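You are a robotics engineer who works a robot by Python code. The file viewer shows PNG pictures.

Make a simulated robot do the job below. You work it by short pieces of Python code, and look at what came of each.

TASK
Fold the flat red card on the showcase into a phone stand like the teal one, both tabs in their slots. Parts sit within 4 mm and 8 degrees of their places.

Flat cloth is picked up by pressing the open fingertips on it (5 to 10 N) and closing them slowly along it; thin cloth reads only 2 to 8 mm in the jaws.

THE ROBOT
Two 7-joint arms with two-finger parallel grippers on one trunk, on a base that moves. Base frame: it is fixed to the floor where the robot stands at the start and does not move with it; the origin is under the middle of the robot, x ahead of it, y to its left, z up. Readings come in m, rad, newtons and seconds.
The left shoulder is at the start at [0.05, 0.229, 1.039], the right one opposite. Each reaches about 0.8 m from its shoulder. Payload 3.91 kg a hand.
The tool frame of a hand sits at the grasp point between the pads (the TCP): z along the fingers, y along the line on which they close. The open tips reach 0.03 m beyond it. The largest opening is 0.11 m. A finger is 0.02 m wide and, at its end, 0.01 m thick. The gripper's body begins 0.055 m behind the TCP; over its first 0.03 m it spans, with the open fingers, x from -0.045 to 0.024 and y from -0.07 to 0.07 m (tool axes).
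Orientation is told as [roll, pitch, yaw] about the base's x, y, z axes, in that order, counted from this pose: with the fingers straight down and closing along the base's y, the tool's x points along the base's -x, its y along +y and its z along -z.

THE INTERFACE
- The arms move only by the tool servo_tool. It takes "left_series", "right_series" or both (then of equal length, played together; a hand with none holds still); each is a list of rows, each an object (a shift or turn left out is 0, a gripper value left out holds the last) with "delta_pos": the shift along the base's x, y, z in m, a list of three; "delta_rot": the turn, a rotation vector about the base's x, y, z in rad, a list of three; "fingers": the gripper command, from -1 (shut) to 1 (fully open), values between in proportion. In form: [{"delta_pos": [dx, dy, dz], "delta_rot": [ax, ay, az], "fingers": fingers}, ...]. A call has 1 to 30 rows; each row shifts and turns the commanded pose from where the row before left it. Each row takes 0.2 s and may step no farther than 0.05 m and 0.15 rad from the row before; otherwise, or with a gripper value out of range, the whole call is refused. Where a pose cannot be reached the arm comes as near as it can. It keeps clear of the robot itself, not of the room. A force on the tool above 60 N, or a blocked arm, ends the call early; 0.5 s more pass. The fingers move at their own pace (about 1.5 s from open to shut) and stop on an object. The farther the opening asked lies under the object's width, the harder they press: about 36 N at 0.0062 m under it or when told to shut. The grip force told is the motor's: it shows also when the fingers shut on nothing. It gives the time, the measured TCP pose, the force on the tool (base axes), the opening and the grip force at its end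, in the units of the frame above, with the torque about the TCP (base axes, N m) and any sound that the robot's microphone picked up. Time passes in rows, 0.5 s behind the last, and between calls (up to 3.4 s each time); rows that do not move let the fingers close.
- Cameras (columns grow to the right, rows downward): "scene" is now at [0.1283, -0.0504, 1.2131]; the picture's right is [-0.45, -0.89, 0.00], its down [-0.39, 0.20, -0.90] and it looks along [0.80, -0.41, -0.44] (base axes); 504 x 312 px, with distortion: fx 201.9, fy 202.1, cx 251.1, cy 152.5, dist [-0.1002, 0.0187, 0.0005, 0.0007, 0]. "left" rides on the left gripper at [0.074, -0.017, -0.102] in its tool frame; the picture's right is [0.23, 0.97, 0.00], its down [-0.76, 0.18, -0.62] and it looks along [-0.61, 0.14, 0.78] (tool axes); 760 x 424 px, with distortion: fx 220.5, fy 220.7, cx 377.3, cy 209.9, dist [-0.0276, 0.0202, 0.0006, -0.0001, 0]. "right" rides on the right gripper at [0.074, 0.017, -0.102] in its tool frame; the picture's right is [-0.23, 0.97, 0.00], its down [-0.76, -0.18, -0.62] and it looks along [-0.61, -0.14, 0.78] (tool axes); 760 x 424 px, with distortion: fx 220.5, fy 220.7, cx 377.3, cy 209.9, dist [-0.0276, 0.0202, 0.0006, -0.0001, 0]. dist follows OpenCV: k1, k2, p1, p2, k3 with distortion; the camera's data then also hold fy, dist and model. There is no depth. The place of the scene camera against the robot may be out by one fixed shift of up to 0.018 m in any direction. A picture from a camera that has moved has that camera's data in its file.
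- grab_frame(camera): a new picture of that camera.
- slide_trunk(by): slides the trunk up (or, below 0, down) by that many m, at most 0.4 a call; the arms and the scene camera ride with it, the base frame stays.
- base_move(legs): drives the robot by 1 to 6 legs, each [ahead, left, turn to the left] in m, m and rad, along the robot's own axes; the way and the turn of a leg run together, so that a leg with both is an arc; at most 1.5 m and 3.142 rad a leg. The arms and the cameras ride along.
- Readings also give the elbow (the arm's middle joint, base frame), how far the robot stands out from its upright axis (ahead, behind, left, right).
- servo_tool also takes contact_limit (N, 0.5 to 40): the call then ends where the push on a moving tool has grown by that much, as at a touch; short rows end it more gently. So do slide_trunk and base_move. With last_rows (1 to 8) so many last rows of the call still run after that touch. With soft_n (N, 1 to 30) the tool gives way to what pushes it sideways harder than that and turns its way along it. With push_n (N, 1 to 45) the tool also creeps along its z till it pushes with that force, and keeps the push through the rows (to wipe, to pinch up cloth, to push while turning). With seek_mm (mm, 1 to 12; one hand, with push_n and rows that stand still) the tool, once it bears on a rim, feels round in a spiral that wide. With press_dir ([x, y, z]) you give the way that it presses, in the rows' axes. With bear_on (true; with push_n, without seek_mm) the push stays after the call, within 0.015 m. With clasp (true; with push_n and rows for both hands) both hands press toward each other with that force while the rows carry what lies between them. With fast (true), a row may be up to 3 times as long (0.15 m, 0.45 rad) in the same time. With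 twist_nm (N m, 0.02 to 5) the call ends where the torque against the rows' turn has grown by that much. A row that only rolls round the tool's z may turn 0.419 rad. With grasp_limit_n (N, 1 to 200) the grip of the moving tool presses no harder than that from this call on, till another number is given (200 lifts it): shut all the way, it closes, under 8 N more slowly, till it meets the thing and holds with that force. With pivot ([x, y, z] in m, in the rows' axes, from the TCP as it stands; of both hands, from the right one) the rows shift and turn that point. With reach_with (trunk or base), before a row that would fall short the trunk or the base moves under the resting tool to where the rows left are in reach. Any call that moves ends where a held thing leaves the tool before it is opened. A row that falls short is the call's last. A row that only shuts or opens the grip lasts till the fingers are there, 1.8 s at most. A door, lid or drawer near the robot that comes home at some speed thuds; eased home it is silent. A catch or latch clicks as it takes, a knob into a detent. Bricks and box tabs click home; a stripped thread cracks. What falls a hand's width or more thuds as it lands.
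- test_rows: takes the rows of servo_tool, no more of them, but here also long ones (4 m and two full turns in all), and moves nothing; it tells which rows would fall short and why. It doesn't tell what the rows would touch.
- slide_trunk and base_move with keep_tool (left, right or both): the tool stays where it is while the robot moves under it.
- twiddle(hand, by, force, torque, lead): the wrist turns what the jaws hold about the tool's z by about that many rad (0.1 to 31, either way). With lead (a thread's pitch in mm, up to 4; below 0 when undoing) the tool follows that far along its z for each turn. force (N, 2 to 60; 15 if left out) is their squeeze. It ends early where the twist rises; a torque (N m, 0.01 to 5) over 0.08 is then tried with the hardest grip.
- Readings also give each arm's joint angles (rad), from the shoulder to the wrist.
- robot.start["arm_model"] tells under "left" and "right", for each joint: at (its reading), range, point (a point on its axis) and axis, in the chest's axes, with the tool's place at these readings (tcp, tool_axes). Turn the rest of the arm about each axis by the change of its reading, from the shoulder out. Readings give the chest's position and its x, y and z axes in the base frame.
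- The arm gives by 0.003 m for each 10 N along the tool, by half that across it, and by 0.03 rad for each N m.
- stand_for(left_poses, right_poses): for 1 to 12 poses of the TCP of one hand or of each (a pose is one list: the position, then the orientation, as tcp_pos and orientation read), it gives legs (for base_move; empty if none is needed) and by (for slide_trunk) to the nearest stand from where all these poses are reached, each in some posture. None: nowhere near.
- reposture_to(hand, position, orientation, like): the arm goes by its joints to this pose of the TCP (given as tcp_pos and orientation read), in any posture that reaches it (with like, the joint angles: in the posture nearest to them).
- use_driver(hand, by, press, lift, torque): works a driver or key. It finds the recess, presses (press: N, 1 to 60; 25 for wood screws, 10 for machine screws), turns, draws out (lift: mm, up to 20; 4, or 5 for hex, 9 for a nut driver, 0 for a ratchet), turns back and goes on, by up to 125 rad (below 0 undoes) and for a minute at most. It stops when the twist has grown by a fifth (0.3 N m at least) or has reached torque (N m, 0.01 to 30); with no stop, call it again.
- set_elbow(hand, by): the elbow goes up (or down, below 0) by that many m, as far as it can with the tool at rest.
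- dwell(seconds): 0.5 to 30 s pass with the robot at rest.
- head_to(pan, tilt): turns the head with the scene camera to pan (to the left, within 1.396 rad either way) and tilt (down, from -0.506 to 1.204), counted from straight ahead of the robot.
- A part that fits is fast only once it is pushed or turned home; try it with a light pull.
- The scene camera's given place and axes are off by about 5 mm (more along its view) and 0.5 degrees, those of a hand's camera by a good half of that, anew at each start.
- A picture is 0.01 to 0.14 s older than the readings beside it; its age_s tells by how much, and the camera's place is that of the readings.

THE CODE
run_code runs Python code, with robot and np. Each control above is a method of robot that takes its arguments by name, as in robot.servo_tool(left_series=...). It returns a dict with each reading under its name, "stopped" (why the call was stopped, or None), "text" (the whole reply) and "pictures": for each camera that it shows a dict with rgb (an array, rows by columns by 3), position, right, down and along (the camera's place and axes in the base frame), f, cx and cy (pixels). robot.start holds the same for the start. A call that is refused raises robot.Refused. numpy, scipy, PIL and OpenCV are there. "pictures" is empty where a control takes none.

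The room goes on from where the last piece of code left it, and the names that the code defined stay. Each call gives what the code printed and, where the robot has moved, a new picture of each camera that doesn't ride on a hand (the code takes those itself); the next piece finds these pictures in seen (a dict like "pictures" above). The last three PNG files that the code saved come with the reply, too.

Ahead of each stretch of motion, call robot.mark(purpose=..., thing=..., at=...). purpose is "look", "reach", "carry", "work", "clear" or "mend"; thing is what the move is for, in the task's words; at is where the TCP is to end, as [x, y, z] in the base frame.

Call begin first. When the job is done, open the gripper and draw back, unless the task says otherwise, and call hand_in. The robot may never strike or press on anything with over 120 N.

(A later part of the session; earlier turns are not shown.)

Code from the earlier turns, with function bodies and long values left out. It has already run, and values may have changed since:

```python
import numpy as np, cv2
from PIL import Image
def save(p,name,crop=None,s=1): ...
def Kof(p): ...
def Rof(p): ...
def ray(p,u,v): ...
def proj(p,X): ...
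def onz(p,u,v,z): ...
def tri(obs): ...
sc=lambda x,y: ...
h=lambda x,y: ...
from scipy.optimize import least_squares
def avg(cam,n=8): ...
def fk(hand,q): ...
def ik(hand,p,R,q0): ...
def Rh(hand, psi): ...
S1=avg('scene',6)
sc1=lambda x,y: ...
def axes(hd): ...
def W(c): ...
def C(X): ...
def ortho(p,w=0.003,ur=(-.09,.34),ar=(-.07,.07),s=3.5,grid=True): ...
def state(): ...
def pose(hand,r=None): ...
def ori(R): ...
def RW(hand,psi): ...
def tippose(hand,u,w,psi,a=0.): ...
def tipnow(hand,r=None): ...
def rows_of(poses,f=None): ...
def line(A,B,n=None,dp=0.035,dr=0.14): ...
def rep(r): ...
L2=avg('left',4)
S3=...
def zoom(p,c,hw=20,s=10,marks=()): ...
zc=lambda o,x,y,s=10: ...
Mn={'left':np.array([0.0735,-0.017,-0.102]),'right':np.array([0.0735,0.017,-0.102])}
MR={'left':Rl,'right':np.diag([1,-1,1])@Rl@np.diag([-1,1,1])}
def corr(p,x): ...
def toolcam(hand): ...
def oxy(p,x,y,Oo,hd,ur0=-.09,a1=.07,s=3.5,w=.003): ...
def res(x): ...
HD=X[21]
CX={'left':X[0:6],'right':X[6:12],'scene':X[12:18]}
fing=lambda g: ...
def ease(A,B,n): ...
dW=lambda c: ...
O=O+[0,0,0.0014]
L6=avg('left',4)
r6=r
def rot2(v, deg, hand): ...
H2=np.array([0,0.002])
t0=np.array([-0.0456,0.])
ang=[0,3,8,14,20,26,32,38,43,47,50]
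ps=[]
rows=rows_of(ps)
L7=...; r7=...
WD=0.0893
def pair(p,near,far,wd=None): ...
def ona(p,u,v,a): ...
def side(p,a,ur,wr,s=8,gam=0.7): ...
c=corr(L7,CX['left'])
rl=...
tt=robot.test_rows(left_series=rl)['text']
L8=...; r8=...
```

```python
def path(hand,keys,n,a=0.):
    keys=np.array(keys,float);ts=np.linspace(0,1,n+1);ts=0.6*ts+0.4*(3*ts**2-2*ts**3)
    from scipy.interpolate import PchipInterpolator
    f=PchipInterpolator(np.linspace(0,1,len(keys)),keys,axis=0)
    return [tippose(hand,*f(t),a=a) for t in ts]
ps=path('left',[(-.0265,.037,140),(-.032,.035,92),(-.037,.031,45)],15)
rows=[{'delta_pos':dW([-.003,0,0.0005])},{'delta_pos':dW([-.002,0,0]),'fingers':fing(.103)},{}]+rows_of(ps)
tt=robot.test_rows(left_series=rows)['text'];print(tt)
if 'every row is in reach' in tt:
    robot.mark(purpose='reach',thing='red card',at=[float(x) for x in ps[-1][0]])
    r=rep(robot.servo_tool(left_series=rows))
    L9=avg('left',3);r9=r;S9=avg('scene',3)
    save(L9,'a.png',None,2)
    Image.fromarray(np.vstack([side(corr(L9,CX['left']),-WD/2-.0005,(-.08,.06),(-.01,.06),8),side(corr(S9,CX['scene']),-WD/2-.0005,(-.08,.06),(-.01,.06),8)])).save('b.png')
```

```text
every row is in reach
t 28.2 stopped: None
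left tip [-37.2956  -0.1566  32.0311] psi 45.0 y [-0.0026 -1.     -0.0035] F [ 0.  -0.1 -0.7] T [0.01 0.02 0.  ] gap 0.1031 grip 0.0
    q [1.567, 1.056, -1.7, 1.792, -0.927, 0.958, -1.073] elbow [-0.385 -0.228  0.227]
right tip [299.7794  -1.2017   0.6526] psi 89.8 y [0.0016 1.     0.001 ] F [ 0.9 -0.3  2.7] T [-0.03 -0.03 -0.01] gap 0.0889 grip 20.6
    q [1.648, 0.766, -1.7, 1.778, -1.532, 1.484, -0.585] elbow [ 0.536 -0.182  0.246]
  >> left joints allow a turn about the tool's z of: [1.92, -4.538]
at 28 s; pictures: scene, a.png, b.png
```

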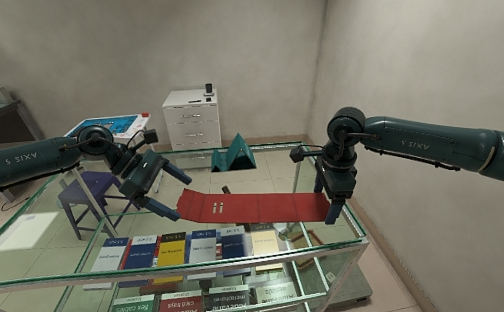

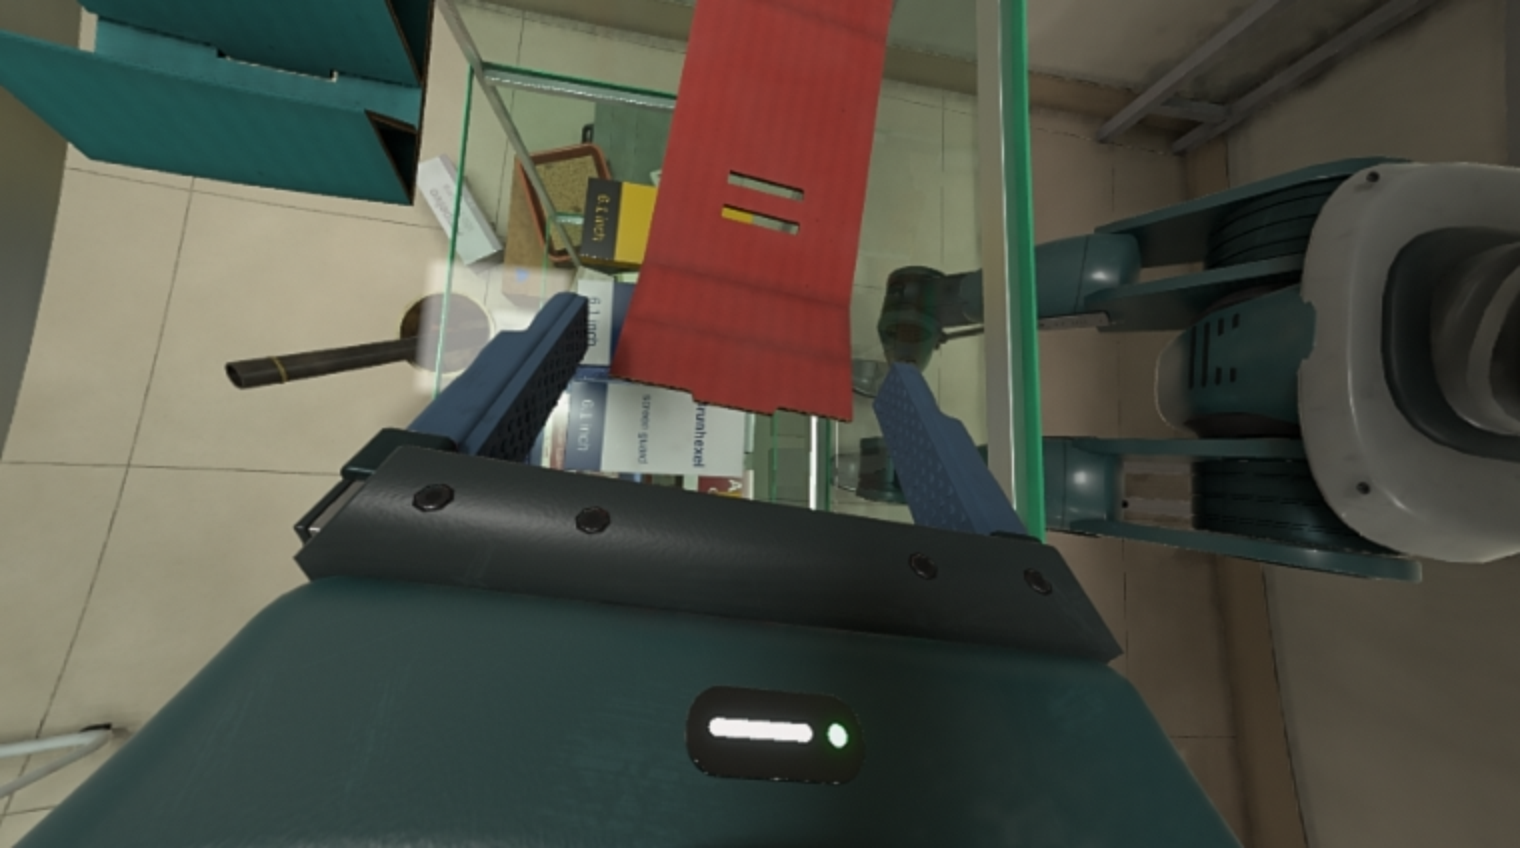

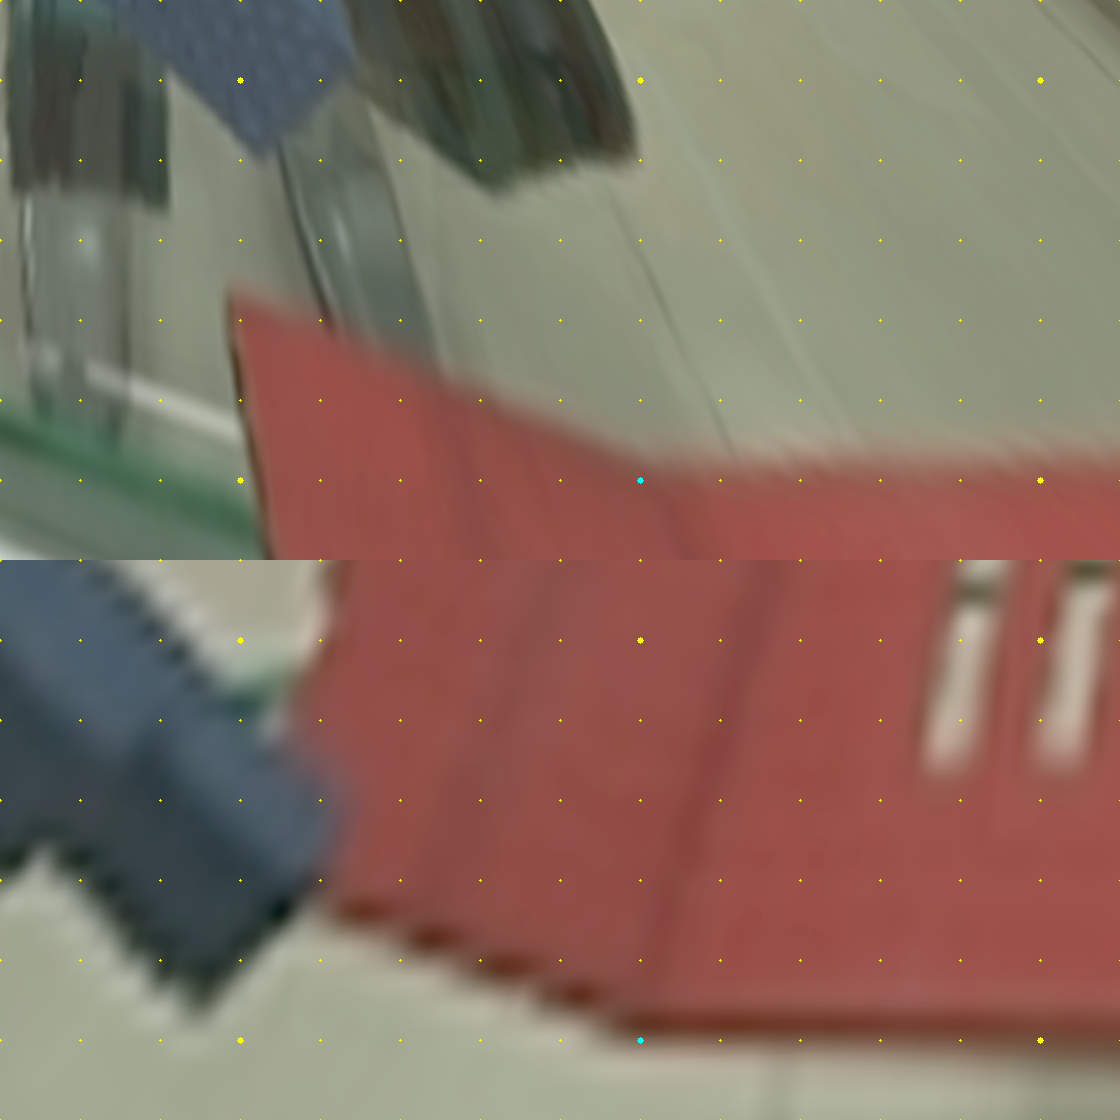

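```python
def zooms(p,cs,hw=15,s=12,name='a.png',marks=()):
    out=[];os_=[]
    for c in cs:
        im,o=zoom(p,c,hw,s,marks);out.append(im);os_.append(o)
    while len(out)%4: out.append(0*out[0])
    Image.fromarray(np.vstack([np.hstack(out[i:i+4]) for i in range(0,len(out),4)])).save(name);return os_
os_=zooms(L9,[h(852,419),h(611,373),h(850,302),h(639,263)]);print(os_)
c=corr(L9,CX['left'])
for n,a,b in(('c2',(850,302),(639,263)),('c1',(851,360),(625,318)),('end',(853,419),(610,373))): print(n,pair(c,h(*a),h(*b),.0887))
def camtip(p,hand):
    R=Rof(p)@MR[hand].T;t=p['position']-R@Mn[hand];z=-R[:,2]@axes(HD);s=-1 if hand=='left' else 1
    return C(t+0.03*R[:,2])*1e3,np.degrees(np.arctan2(z[2],s*z[0]))
def fktip(rr_,hand):
    ch=np.array(rr_['chest position']);CA=np.array(rr_['chest axes']);t,R,_,_=fk(hand,rr_[hand+'_joint angles']);return C(ch+CA.T@(t+.03*R[:,2]))*1e3
for p,rr_ in((L6,r6),(L7,r7),(L8,r8),(L9,r9)): print(camtip(p,'left'),fktip(rr_,'left'),tipnow('left',rr_)[0]*1e3,fktip(rr_,'right'))
save(L9,'b.png',(90,0,230,110),10)
save(L8,'c.png',(0,0,120,70),11)
```

```text
[(410, 194), (290, 171), (409, 135), (304, 116)]
c2 (array([0.0709, 0.9066, 6.2852]), array([-0.5,  2.2,  0.5, -2. ]))
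c1 (array([-26.9548,   0.1836,  15.4908]), array([-0.3,  1.2,  0.2, -1.1]))
end (array([-50.8967,  -0.3804,  24.9214]), array([ 0. , -0.1, -0. ,  0.1]))
(array([-44.3761,  -0.4683,  -0.0566]), np.float64(89.90189024782785)) [-45.8091   0.4426   0.2582] [-46.4151  -1.1733   0.0525] [298.6765  -0.8476   0.5425]
(array([-32.5486,  -0.2731,  36.4489]), np.float64(140.14715131247726)) [-32.008   -0.2675  36.37  ] [-32.3406  -0.8963  36.7458] [300.4029  -0.7937  -0.1207]
(array([-25.6621,   0.2998,  37.833 ]), np.float64(140.7525356370059)) [-25.7659   1.1278  38.3628] [-26.584   -0.489   38.1539] [301.8832  -0.6321  -0.0894]
(array([-37.5667,   0.5294,  32.9464]), np.float64(45.0314182035032)) [-36.1155   0.0034  30.927 ] [-37.2956  -0.1566  32.0311] [299.5883  -1.1578  -0.0121]
at 28 s; pictures: a.png, b.png, c.png
```

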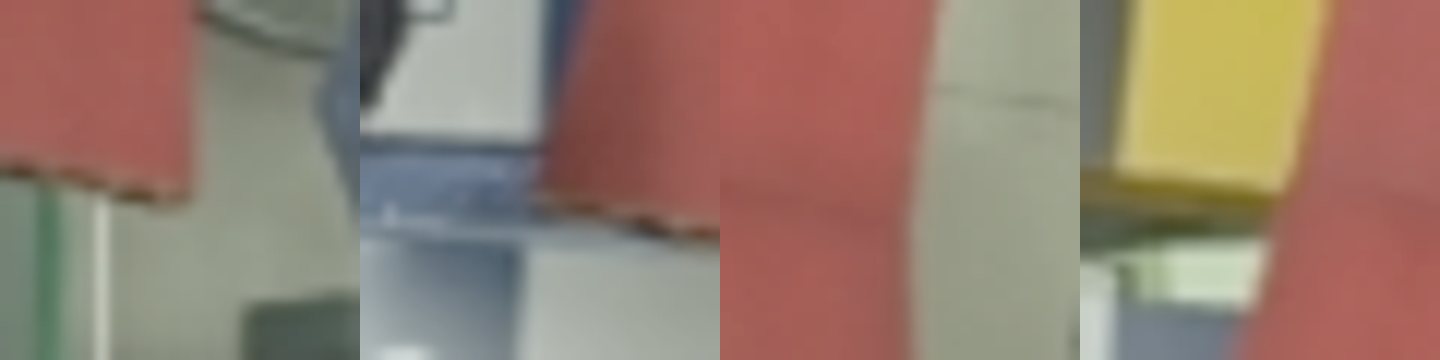

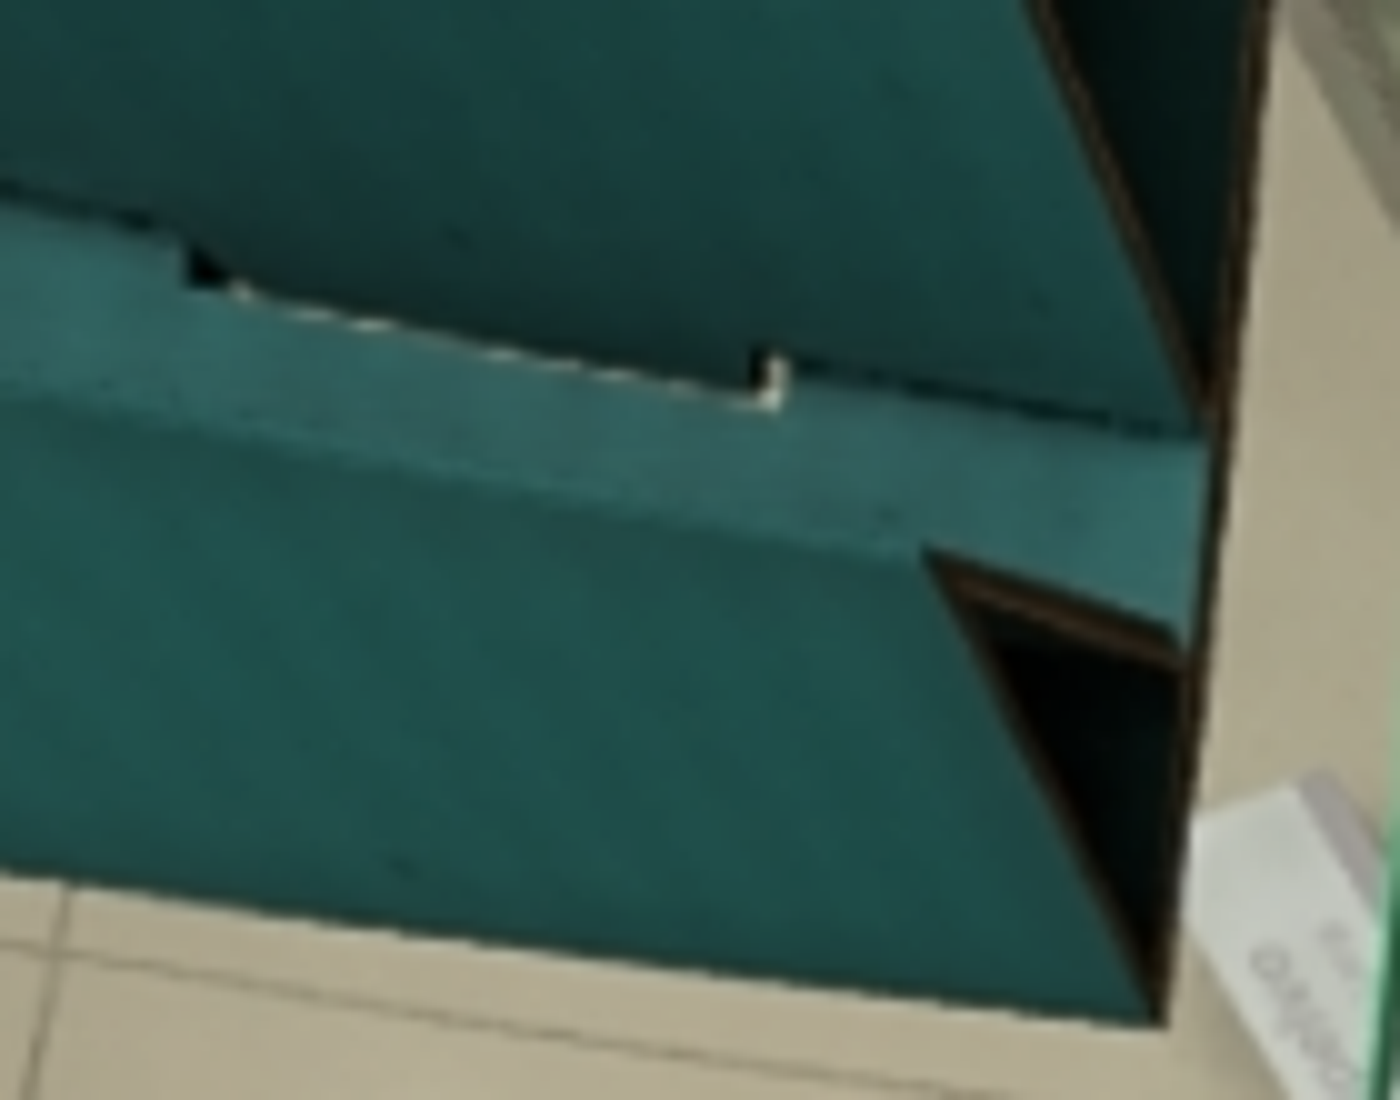

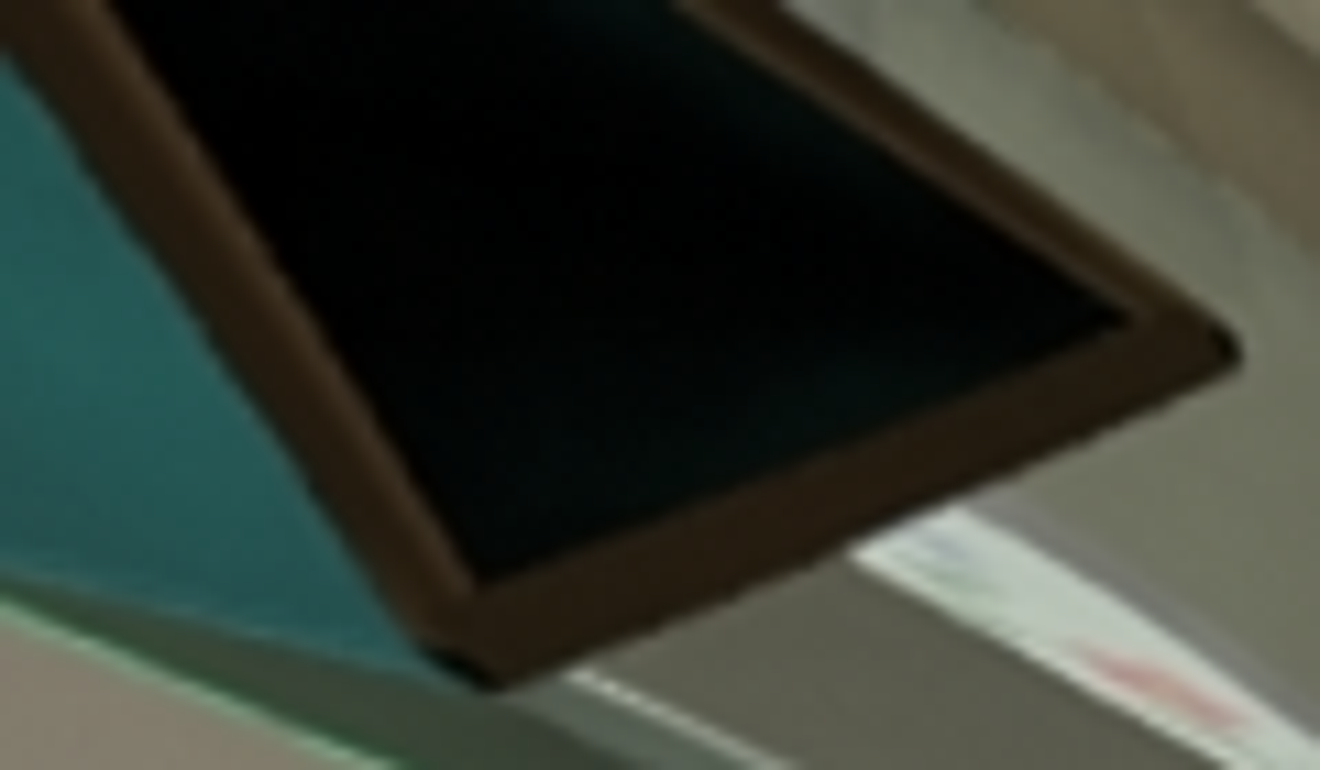

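```python
WD=0.0888
print(pair(c,zc((410,194),193,196,12),zc((290,171),177,194,12)))
cl=lambda p:corr(p,CX['left']);cr=lambda p:corr(p,CX['right']);cs=lambda p:corr(p,CX['scene'])
A1,e1=tri([(cl(L8),*zc((0,0),478,585,11)),(cl(L2),*zc((130,0),295,200,14))])
A2,e2=tri([(cl(L8),*zc((0,0),1135,322,11)),(cl(L2),*zc((130,0),828,600,14))])
print(C(A1),e1,C(A2),e2)
b0=onz(cs(S3),*zc((120,40),455,663,5),O[2]);b1=onz(cs(S3),*zc((120,40),685,643,5),O[2]);print(C(b0),C(b1))
d=(b1-b0)/np.linalg.norm(b1-b0);o0=(A2+A1-d*((A1-A2)@d))/2;o0[2]=O[2]
def tside(p,ur,wr,s):
    us=np.arange(ur[0],ur[1],1e-3/s);ws=np.arange(wr[1],wr[0],-1e-3/s);U,V=np.meshgrid(us,ws)
    q=proj(p,o0+np.outer(U.ravel(),d)+np.outer(V.ravel(),[0,0,1])).astype(np.float32)
    im=cv2.remap(p['rgb'],q[:,0].reshape(U.shape),q[:,1].reshape(U.shape),cv2.INTER_CUBIC);return (255*(im/255.)**.5).astype(np.uint8)
Image.fromarray(tside(cl(L8),(-.01,.04),(-.005,.035),20)).save('a.png')
Image.fromarray(tside(cs(S1),(-.01,.15),(-.005,.095),8)).save('b.png')
```

```text
(array([-51.394 ,  -0.273 ,  24.4664]), array([ 0. , -0.2, -0. ,  0.2]))
[0.018  0.1343 0.0245] [array([3.5113, 0.6796]), array([-1.7377, -1.3618])] [0.0061 0.1325 0.0029] [array([0.267 , 0.0685]), array([-0.1315, -0.0942])]
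[0.0013 0.1353 0.    ] [0.1398 0.1526 0.    ]
at 28 s; pictures: a.png, b.png
```

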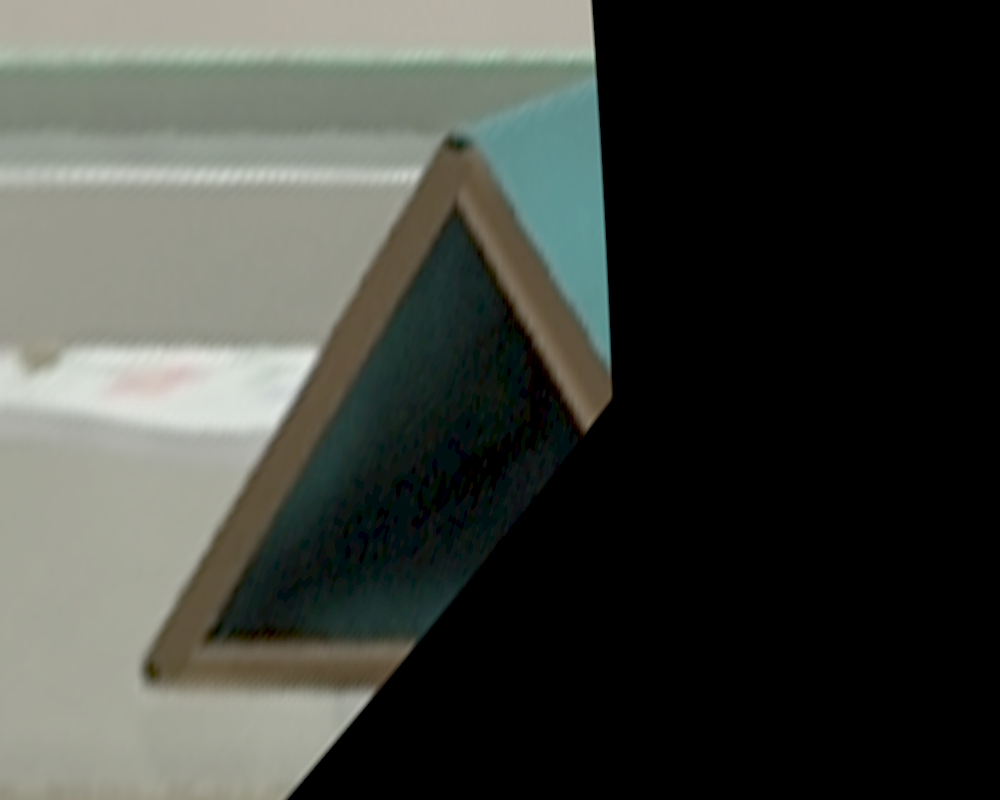

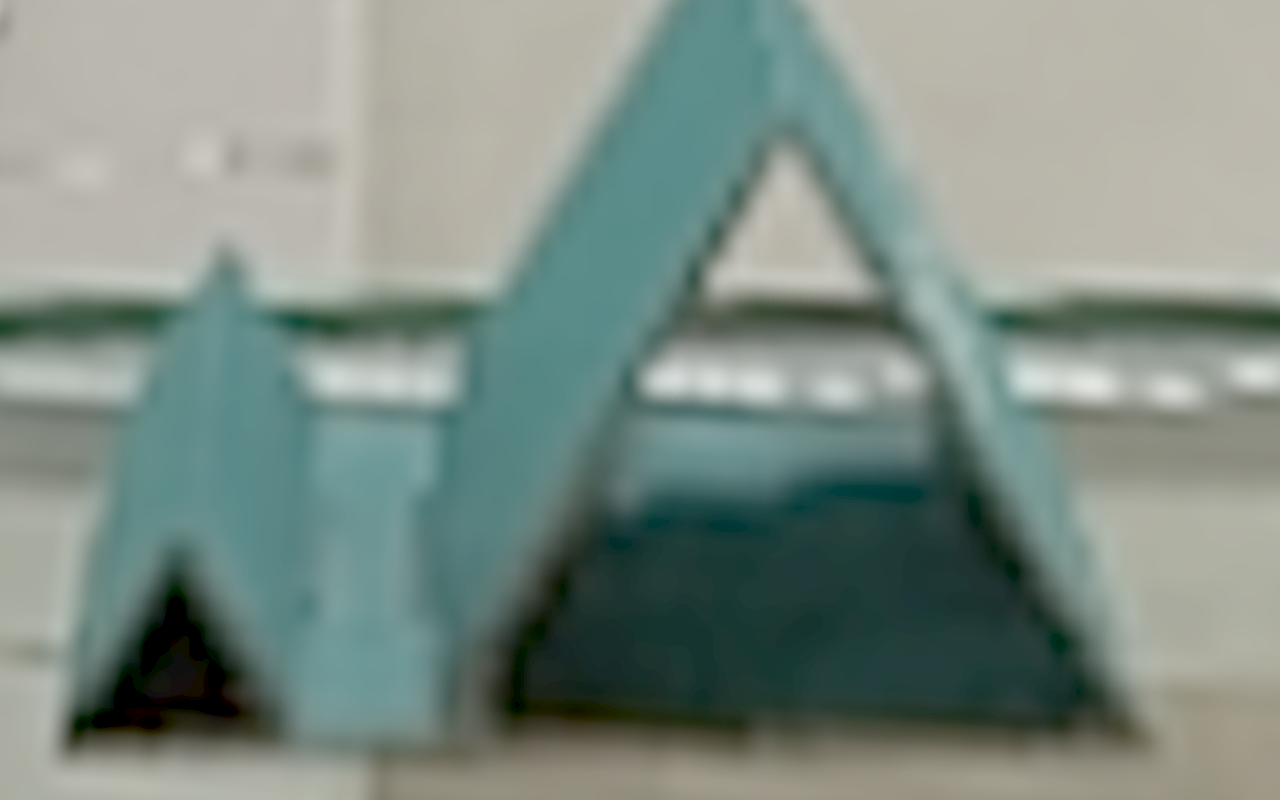

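```python
def go(hand,ps,purpose,f=None,still=0,pre=[],**kw):
    rows=pre+rows_of(ps,f)+[{}]*still
    tt=robot.test_rows(**{hand+'_series':rows})['text']
    if 'every row is in reach' not in tt: print('NOT RUN:',tt);return None
    robot.mark(purpose=purpose,thing='red card',at=[float(x) for x in ps[-1][0]])
    r=rep(robot.servo_tool(**{hand+'_series':rows},**kw))
    for hd in('left','right'):
        if hd+'_mean force' in r: print(hd,'mean F',(np.array(r[hd+'_mean force'])@axes(HD)).round(2),'fk',fktip(r,hd).round(1))
    return r
def intool(p,hand):  # the picture with its camera placed in the tool frame
    q=corr(toolcam(hand),CX[hand]);q['rgb']=p['rgb'];return q
def tpair(p,hand,m,pl,wd=None):  # pixel on the -y side, pixel on the +y side
    wd=wd or WD;q=intool(p,hand)
    f=lambda x:np.r_[proj(q,[x[0],x[1]-wd/2,x[2]])[0]-m,proj(q,[x[0],x[1]+wd/2,x[2]])[0]-pl]
    o=least_squares(f,[0,0,.03],x_scale=.001);return (o.x-[0,0,.03])*1e3,o.fun.round(1)
r=go('left',ease(tippose('left',-.037,.0319,45),tippose('left',-.0479,.0233,30,a=-.0006),3),'reach',fing(.095),still=2)
L10=avg('left',4);r10=r
save(L10,'a.png',(270,110,470,230),7)
```

```text
t 29.3 stopped: None
left tip [-47.236   -1.4982  22.5228] psi 30.1 y [-0.    -1.    -0.007] F [0.  0.2 0.2] T [ 0.   -0.01  0.02] gap 0.0951 grip 0.0
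    q [1.344, 1.122, -1.587, 1.714, -0.637, 0.925, -1.435] elbow [-0.394 -0.251  0.196]
right tip [299.7794  -1.2017   0.5526] psi 89.8 y [0.0016 1.     0.001 ] F [1.  0.8 2.7] T [ 0.03 -0.03  0.  ] gap 0.0889 grip 21.0
    q [1.648, 0.766, -1.7, 1.778, -1.532, 1.484, -0.585] elbow [ 0.536 -0.182  0.246]
  >> left_mean force: [0.5, 0.06, 0.41]
  >> right_mean force: [-0.22, -0.26, 3.18]
  >> left joints allow a turn about the tool's z of: [1.745, -4.887]
left mean F [-0.26  0.43  0.41] fk [-46.4  -1.3  20.9]
right mean F [ 0.33 -0.09  3.18] fk [299.6  -1.2  -0. ]
at 29 s; pictures: scene, a.png
```

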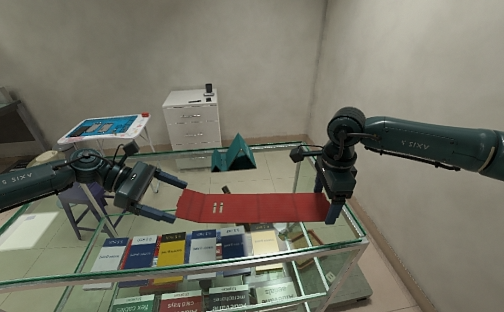

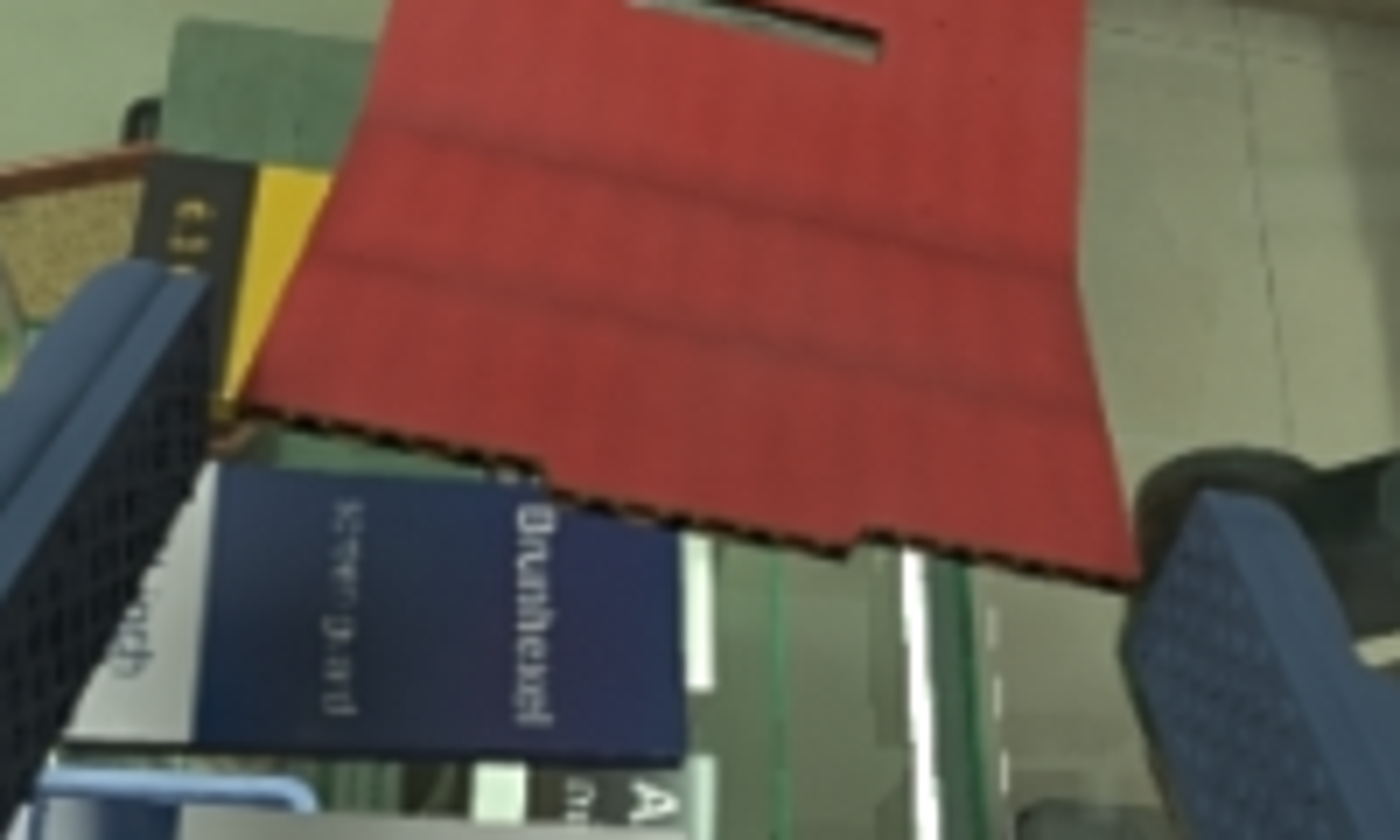

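```python
z7=lambda x,y:zc((270,110),x,y,7)
print('corner top',tpair(L10,'left',z7(238,398),z7(1144,580)))
print('finger +x',tpair(L10,'left',z7(212,277),z7(1203,488),.0955),'-x',tpair(L10,'left',z7(208,460),z7(1130,642),.0955))
print(pair(cl(L10),z7(1144,580),z7(238,398)),pair(cl(L10),z7(1078,270),z7(364,113)),camtip(L10,'left'))
```

```text
corner top (array([ 0.3264,  0.0323, -4.3005]), array([ 0. , -0.1, -0. ,  0.1]))
finger +x (array([ 9.8155, -0.1385, -0.6217]), array([-0.,  0.,  0., -0.])) -x (array([-9.3631, -0.1022, -0.7017]), array([-0. ,  0.1,  0. , -0.1]))
(array([-50.2415,  -0.122 ,  24.1785]), array([ 0. , -0.1, -0. ,  0.1])) (array([ 3.0183, -0.041 ,  3.0053]), array([-0.1,  0.4,  0.1, -0.4])) (array([-46.7348,  -0.1498,  21.814 ]), np.float64(30.05376352585085))
at 29 s; pictures: none, as the robot has not moved
```

```python
robot.mark(purpose='reach',thing='red card',at=[float(x) for x in pose('left')[0]])
r=rep(robot.servo_tool(left_series=[{'delta_pos':dW([-.0003,0,.0018])},{},{'fingers':-1},{},{}],grasp_limit_n=22))
L11=avg('left',4);r11=r
save(L11,'a.png',(270,110,470,230),7)
def tside_(p,hand,y,xr=(-.04,.04),zr=(.01,.075),s=9):
    q=intool(p,hand);xs=np.arange(xr[0],xr[1],1e-3/s);zs=np.arange(zr[0],zr[1],1e-3/s);Xx,Zz=np.meshgrid(xs,zs)
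    g=proj(q,np.c_[Xx.ravel(),np.full(Xx.size,y),Zz.ravel()]).astype(np.float32)
    im=cv2.remap(p['rgb'],g[:,0].reshape(Xx.shape),g[:,1].reshape(Xx.shape),cv2.INTER_CUBIC);im=(255*(im/255.)**.6).astype(np.uint8)
    for x in(-.0095,0,.0095): cv2.circle(im,(int((x-xr[0])*1e3*s),int((.03-zr[0])*1e3*s)),2,(255,255,0),-1)
    return im
Image.fromarray(tside_(L11,'left',WD/2)).save('b.png')
```

```text
t 30.7 stopped: None
left tip [-48.1412  -1.1692  24.2695] psi 30.2 y [-0.0023 -1.     -0.0005] F [-0.4 -1.1 -0.5] T [-0.04  0.02  0.04] gap 0.0889 grip 20.1
    q [1.349, 1.122, -1.585, 1.714, -0.639, 0.932, -1.422] elbow [-0.393 -0.253  0.196]
right tip [299.7481  -1.2426   0.5525] psi 89.9 y [-0.0004  1.      0.001 ] F [0.  0.2 3.2] T [ 0.01 -0.03  0.03] gap 0.0889 grip 20.8
    q [1.648, 0.764, -1.7, 1.78, -1.532, 1.484, -0.585] elbow [ 0.536 -0.182  0.246]
  >> left_mean force: [0.11, -0.02, 0.0]
  >> right_mean force: [-0.23, -0.57, 2.63]
  >> left joints allow a turn about the tool's z of: [1.745, -4.887]
at 31 s; pictures: scene, a.png, b.png
```

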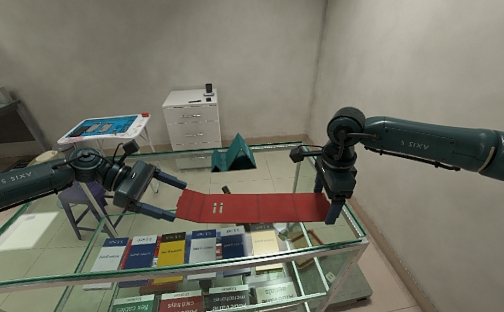

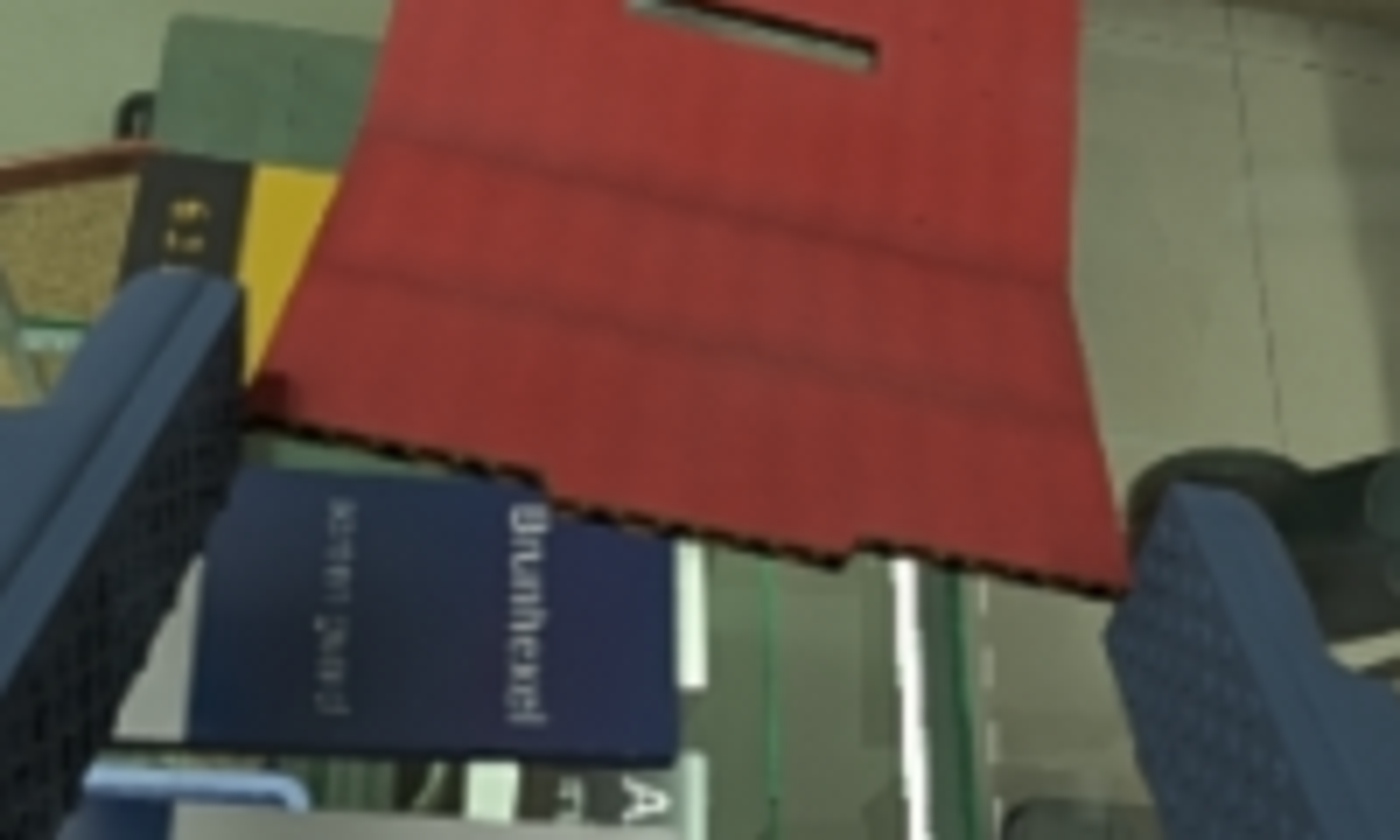

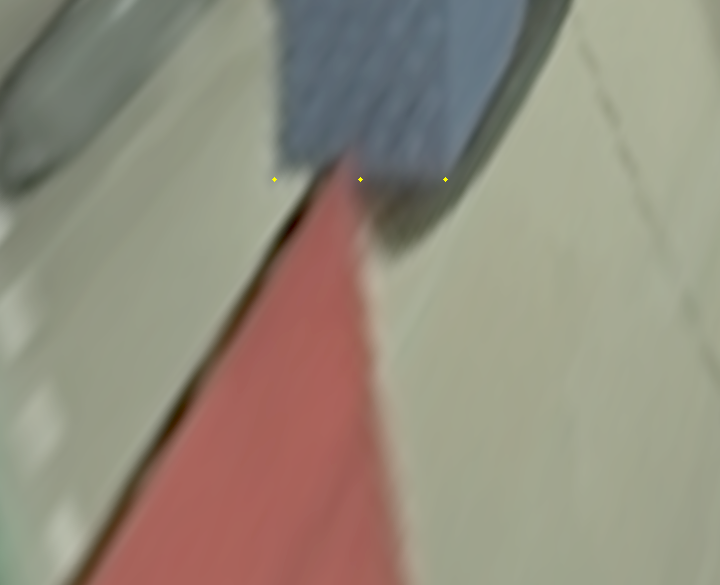

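```python
LINK={'left':(np.array([.0012,.0012]),.0294,.0264),'right':(np.array([.1386,.0012]),.0894,.0865)}
def dirv(hand,deg): return rot2([-1,0] if hand=='left' else [1,0],deg,hand)
def Bpos(hand,qi,qo,s=None):
    H,l1,l2=LINK[hand];return H+l1*dirv(hand,qi)+(s or l2)*dirv(hand,qi+qo)
def tipfor(hand,B,psi,xB,eB): return B-eB*dirv(hand,psi)-xB*dirv(hand,psi+90)
from scipy.interpolate import PchipInterpolator
def foldpath(hand,keys,n,xB,eB,s=None):
    keys=np.array(keys,float);ts=np.linspace(0,1,n+1);ts=0.7*ts+0.3*(3*ts**2-2*ts**3)
    f=PchipInterpolator(np.linspace(0,1,len(keys)),keys,axis=0);out=[]
    for t in ts:
        qi,qo,psi=f(t);out.append(tippose(hand,*tipfor(hand,Bpos(hand,qi,qo,s),psi,xB,eB),psi))
    return out
print(tipfor('left',Bpos('left',22.4,0),30,-.002,.0032))
r=go('left',foldpath('left',[(22.4,0,30),(42,18,60),(60,42,84),(75,66,92)],15,-.002,.0032),'work',still=3)
L12=avg('left',4);r12=r;S12=avg('scene',3)
save(L12,'a.png',(270,60,490,250),6)
Image.fromarray(tside_(L12,'left',WD/2,(-.06,.04),(.01,.09))).save('b.png')
Image.fromarray(np.vstack([side(cl(L12),-WD/2-.0005,(-.06,.08),(-.01,.07),8),side(cs(S12),-WD/2-.0005,(-.06,.08),(-.01,.07),8)])).save('c.png')
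```

```text
[-0.0466  0.0226]
t 34.4 stopped: None
left tip [15.2094 -0.6075 53.2738] psi 92.0 y [ 0.0053 -0.9999 -0.014 ] F [ 1.  -1.  14.4] T [-0.06  0.11 -0.04] gap 0.0889 grip 20.3
    q [1.927, 0.468, -1.899, 1.705, -1.297, 1.403, -0.384] elbow [-0.244 -0.135  0.324]
right tip [300.3473  -1.5957   0.5525] psi 90.0 y [ 0.0036  1.     -0.001 ] F [1.2 2.5 2.2] T [-0.07 -0.06 -0.15] gap 0.0889 grip 20.6
    q [1.646, 0.764, -1.702, 1.777, -1.534, 1.482, -0.583] elbow [ 0.536 -0.182  0.246]
  >> left_mean force: [-0.85, 0.04, 13.87]
  >> right_mean force: [0.6, -2.36, 2.77]
  >> left joints allow a turn about the tool's z of: [2.618, -3.665]
left mean F [ 0.31 -0.79 13.87] fk [14.8 -0.2 52.1]
right mean F [1.91 1.51 2.77] fk [298.7  -1.8   0.3]
at 34 s; pictures: scene, a.png, b.png, c.png
```

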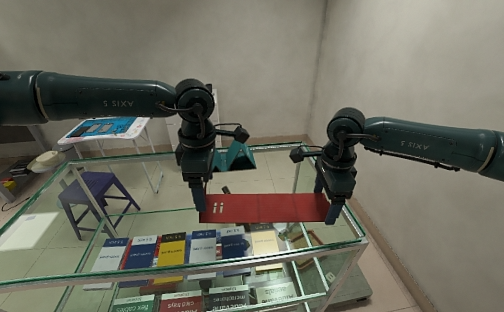

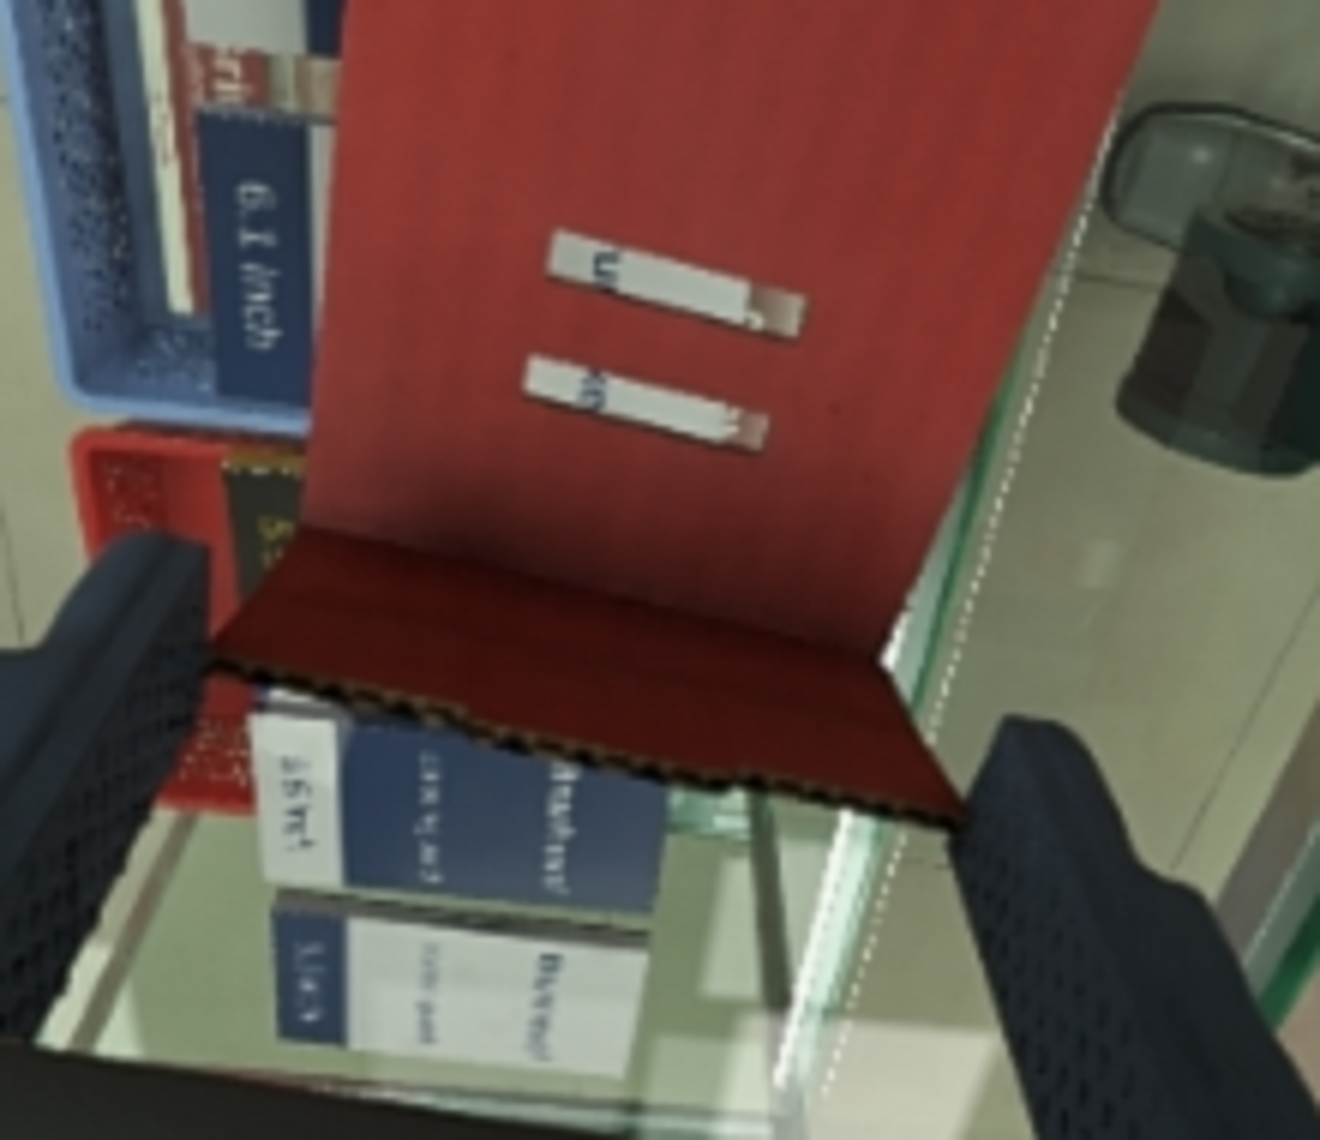

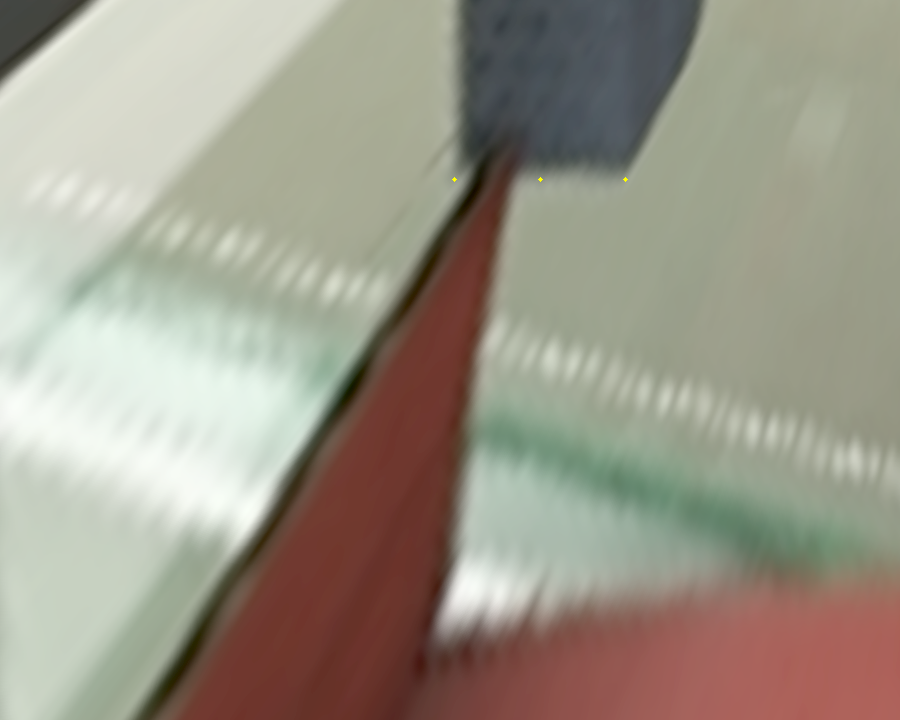

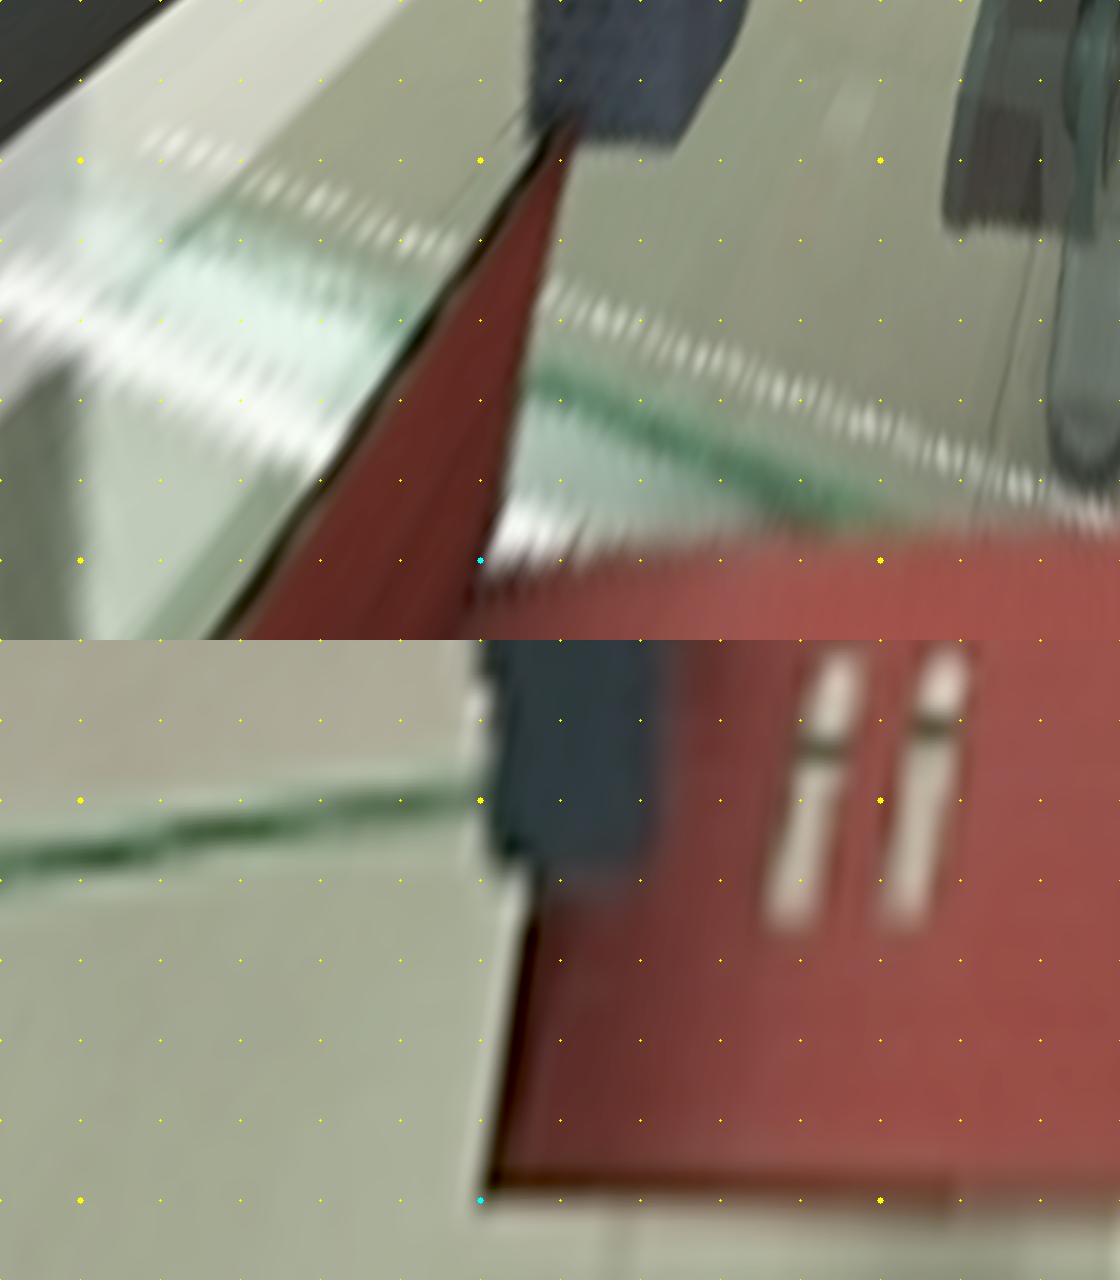

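```python
def bpath(hand,keys,n,xB,eB):
    keys=np.array(keys,float);ts=np.linspace(0,1,n+1);ts=0.7*ts+0.3*(3*ts**2-2*ts**3)
    f=PchipInterpolator(np.linspace(0,1,len(keys)),keys,axis=0);out=[]
    for t in ts:
        u,w,psi=f(t);out.append(tippose(hand,*tipfor(hand,np.array([u,w])*1e-3,psi,xB,eB),psi))
    return out
def lookL():
    p=avg('left',4);s=avg('scene',3)
    save(p,'a.png',(270,60,490,250),6)
    Image.fromarray(tside_(p,'left',WD/2,(-.06,.04),(.01,.09))).save('b.png')
    Image.fromarray(np.vstack([side(cl(p),-WD/2-.0005,(-.04,.08),(-.01,.06),8),side(cs(s),-WD/2-.0005,(-.04,.08),(-.01,.06),8)])).save('c.png')
    print('camtip',camtip(p,'left'));return p
r=go('left',bpath('left',[(14.1,46.2,92),(20,45,116)],5,-.003,.004),'work',still=3)
L13=lookL()
```

```text
t 36.1 stopped: None
left tip [20.809  -1.1005 48.8189] psi 116.1 y [ 0.0019 -1.     -0.0081] F [ 3.5 -1.   9.4] T [-0.08 -0.02  0.18] gap 0.0889 grip 20.5
    q [1.939, 0.148, -2.005, 1.51, -1.314, 1.672, -0.318] elbow [-0.147 -0.113  0.333]
right tip [298.8267  -2.6046  -0.4475] psi 90.0 y [ 0.0036  1.     -0.001 ] F [-0.5 -0.2  2.5] T [-0.07 -0.02 -0.21] gap 0.0889 grip 20.6
    q [1.646, 0.764, -1.702, 1.778, -1.534, 1.482, -0.579] elbow [ 0.536 -0.182  0.246]
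  >> left_mean force: [-2.98, -2.46, 9.27]
  >> right_mean force: [0.42, 0.0, 1.96]
  >> left joints allow a turn about the tool's z of: [2.618, -3.491]
left mean F [ 3.46 -1.72  9.27] fk [20.2 -0.5 47.5]
right mean F [-0.17  0.38  1.96] fk [298.5  -2.    0.2]
camtip (array([21.0275,  1.2136, 48.5666]), np.float64(116.00112175924338))
at 36 s; pictures: scene, a.png, b.png, c.png
```

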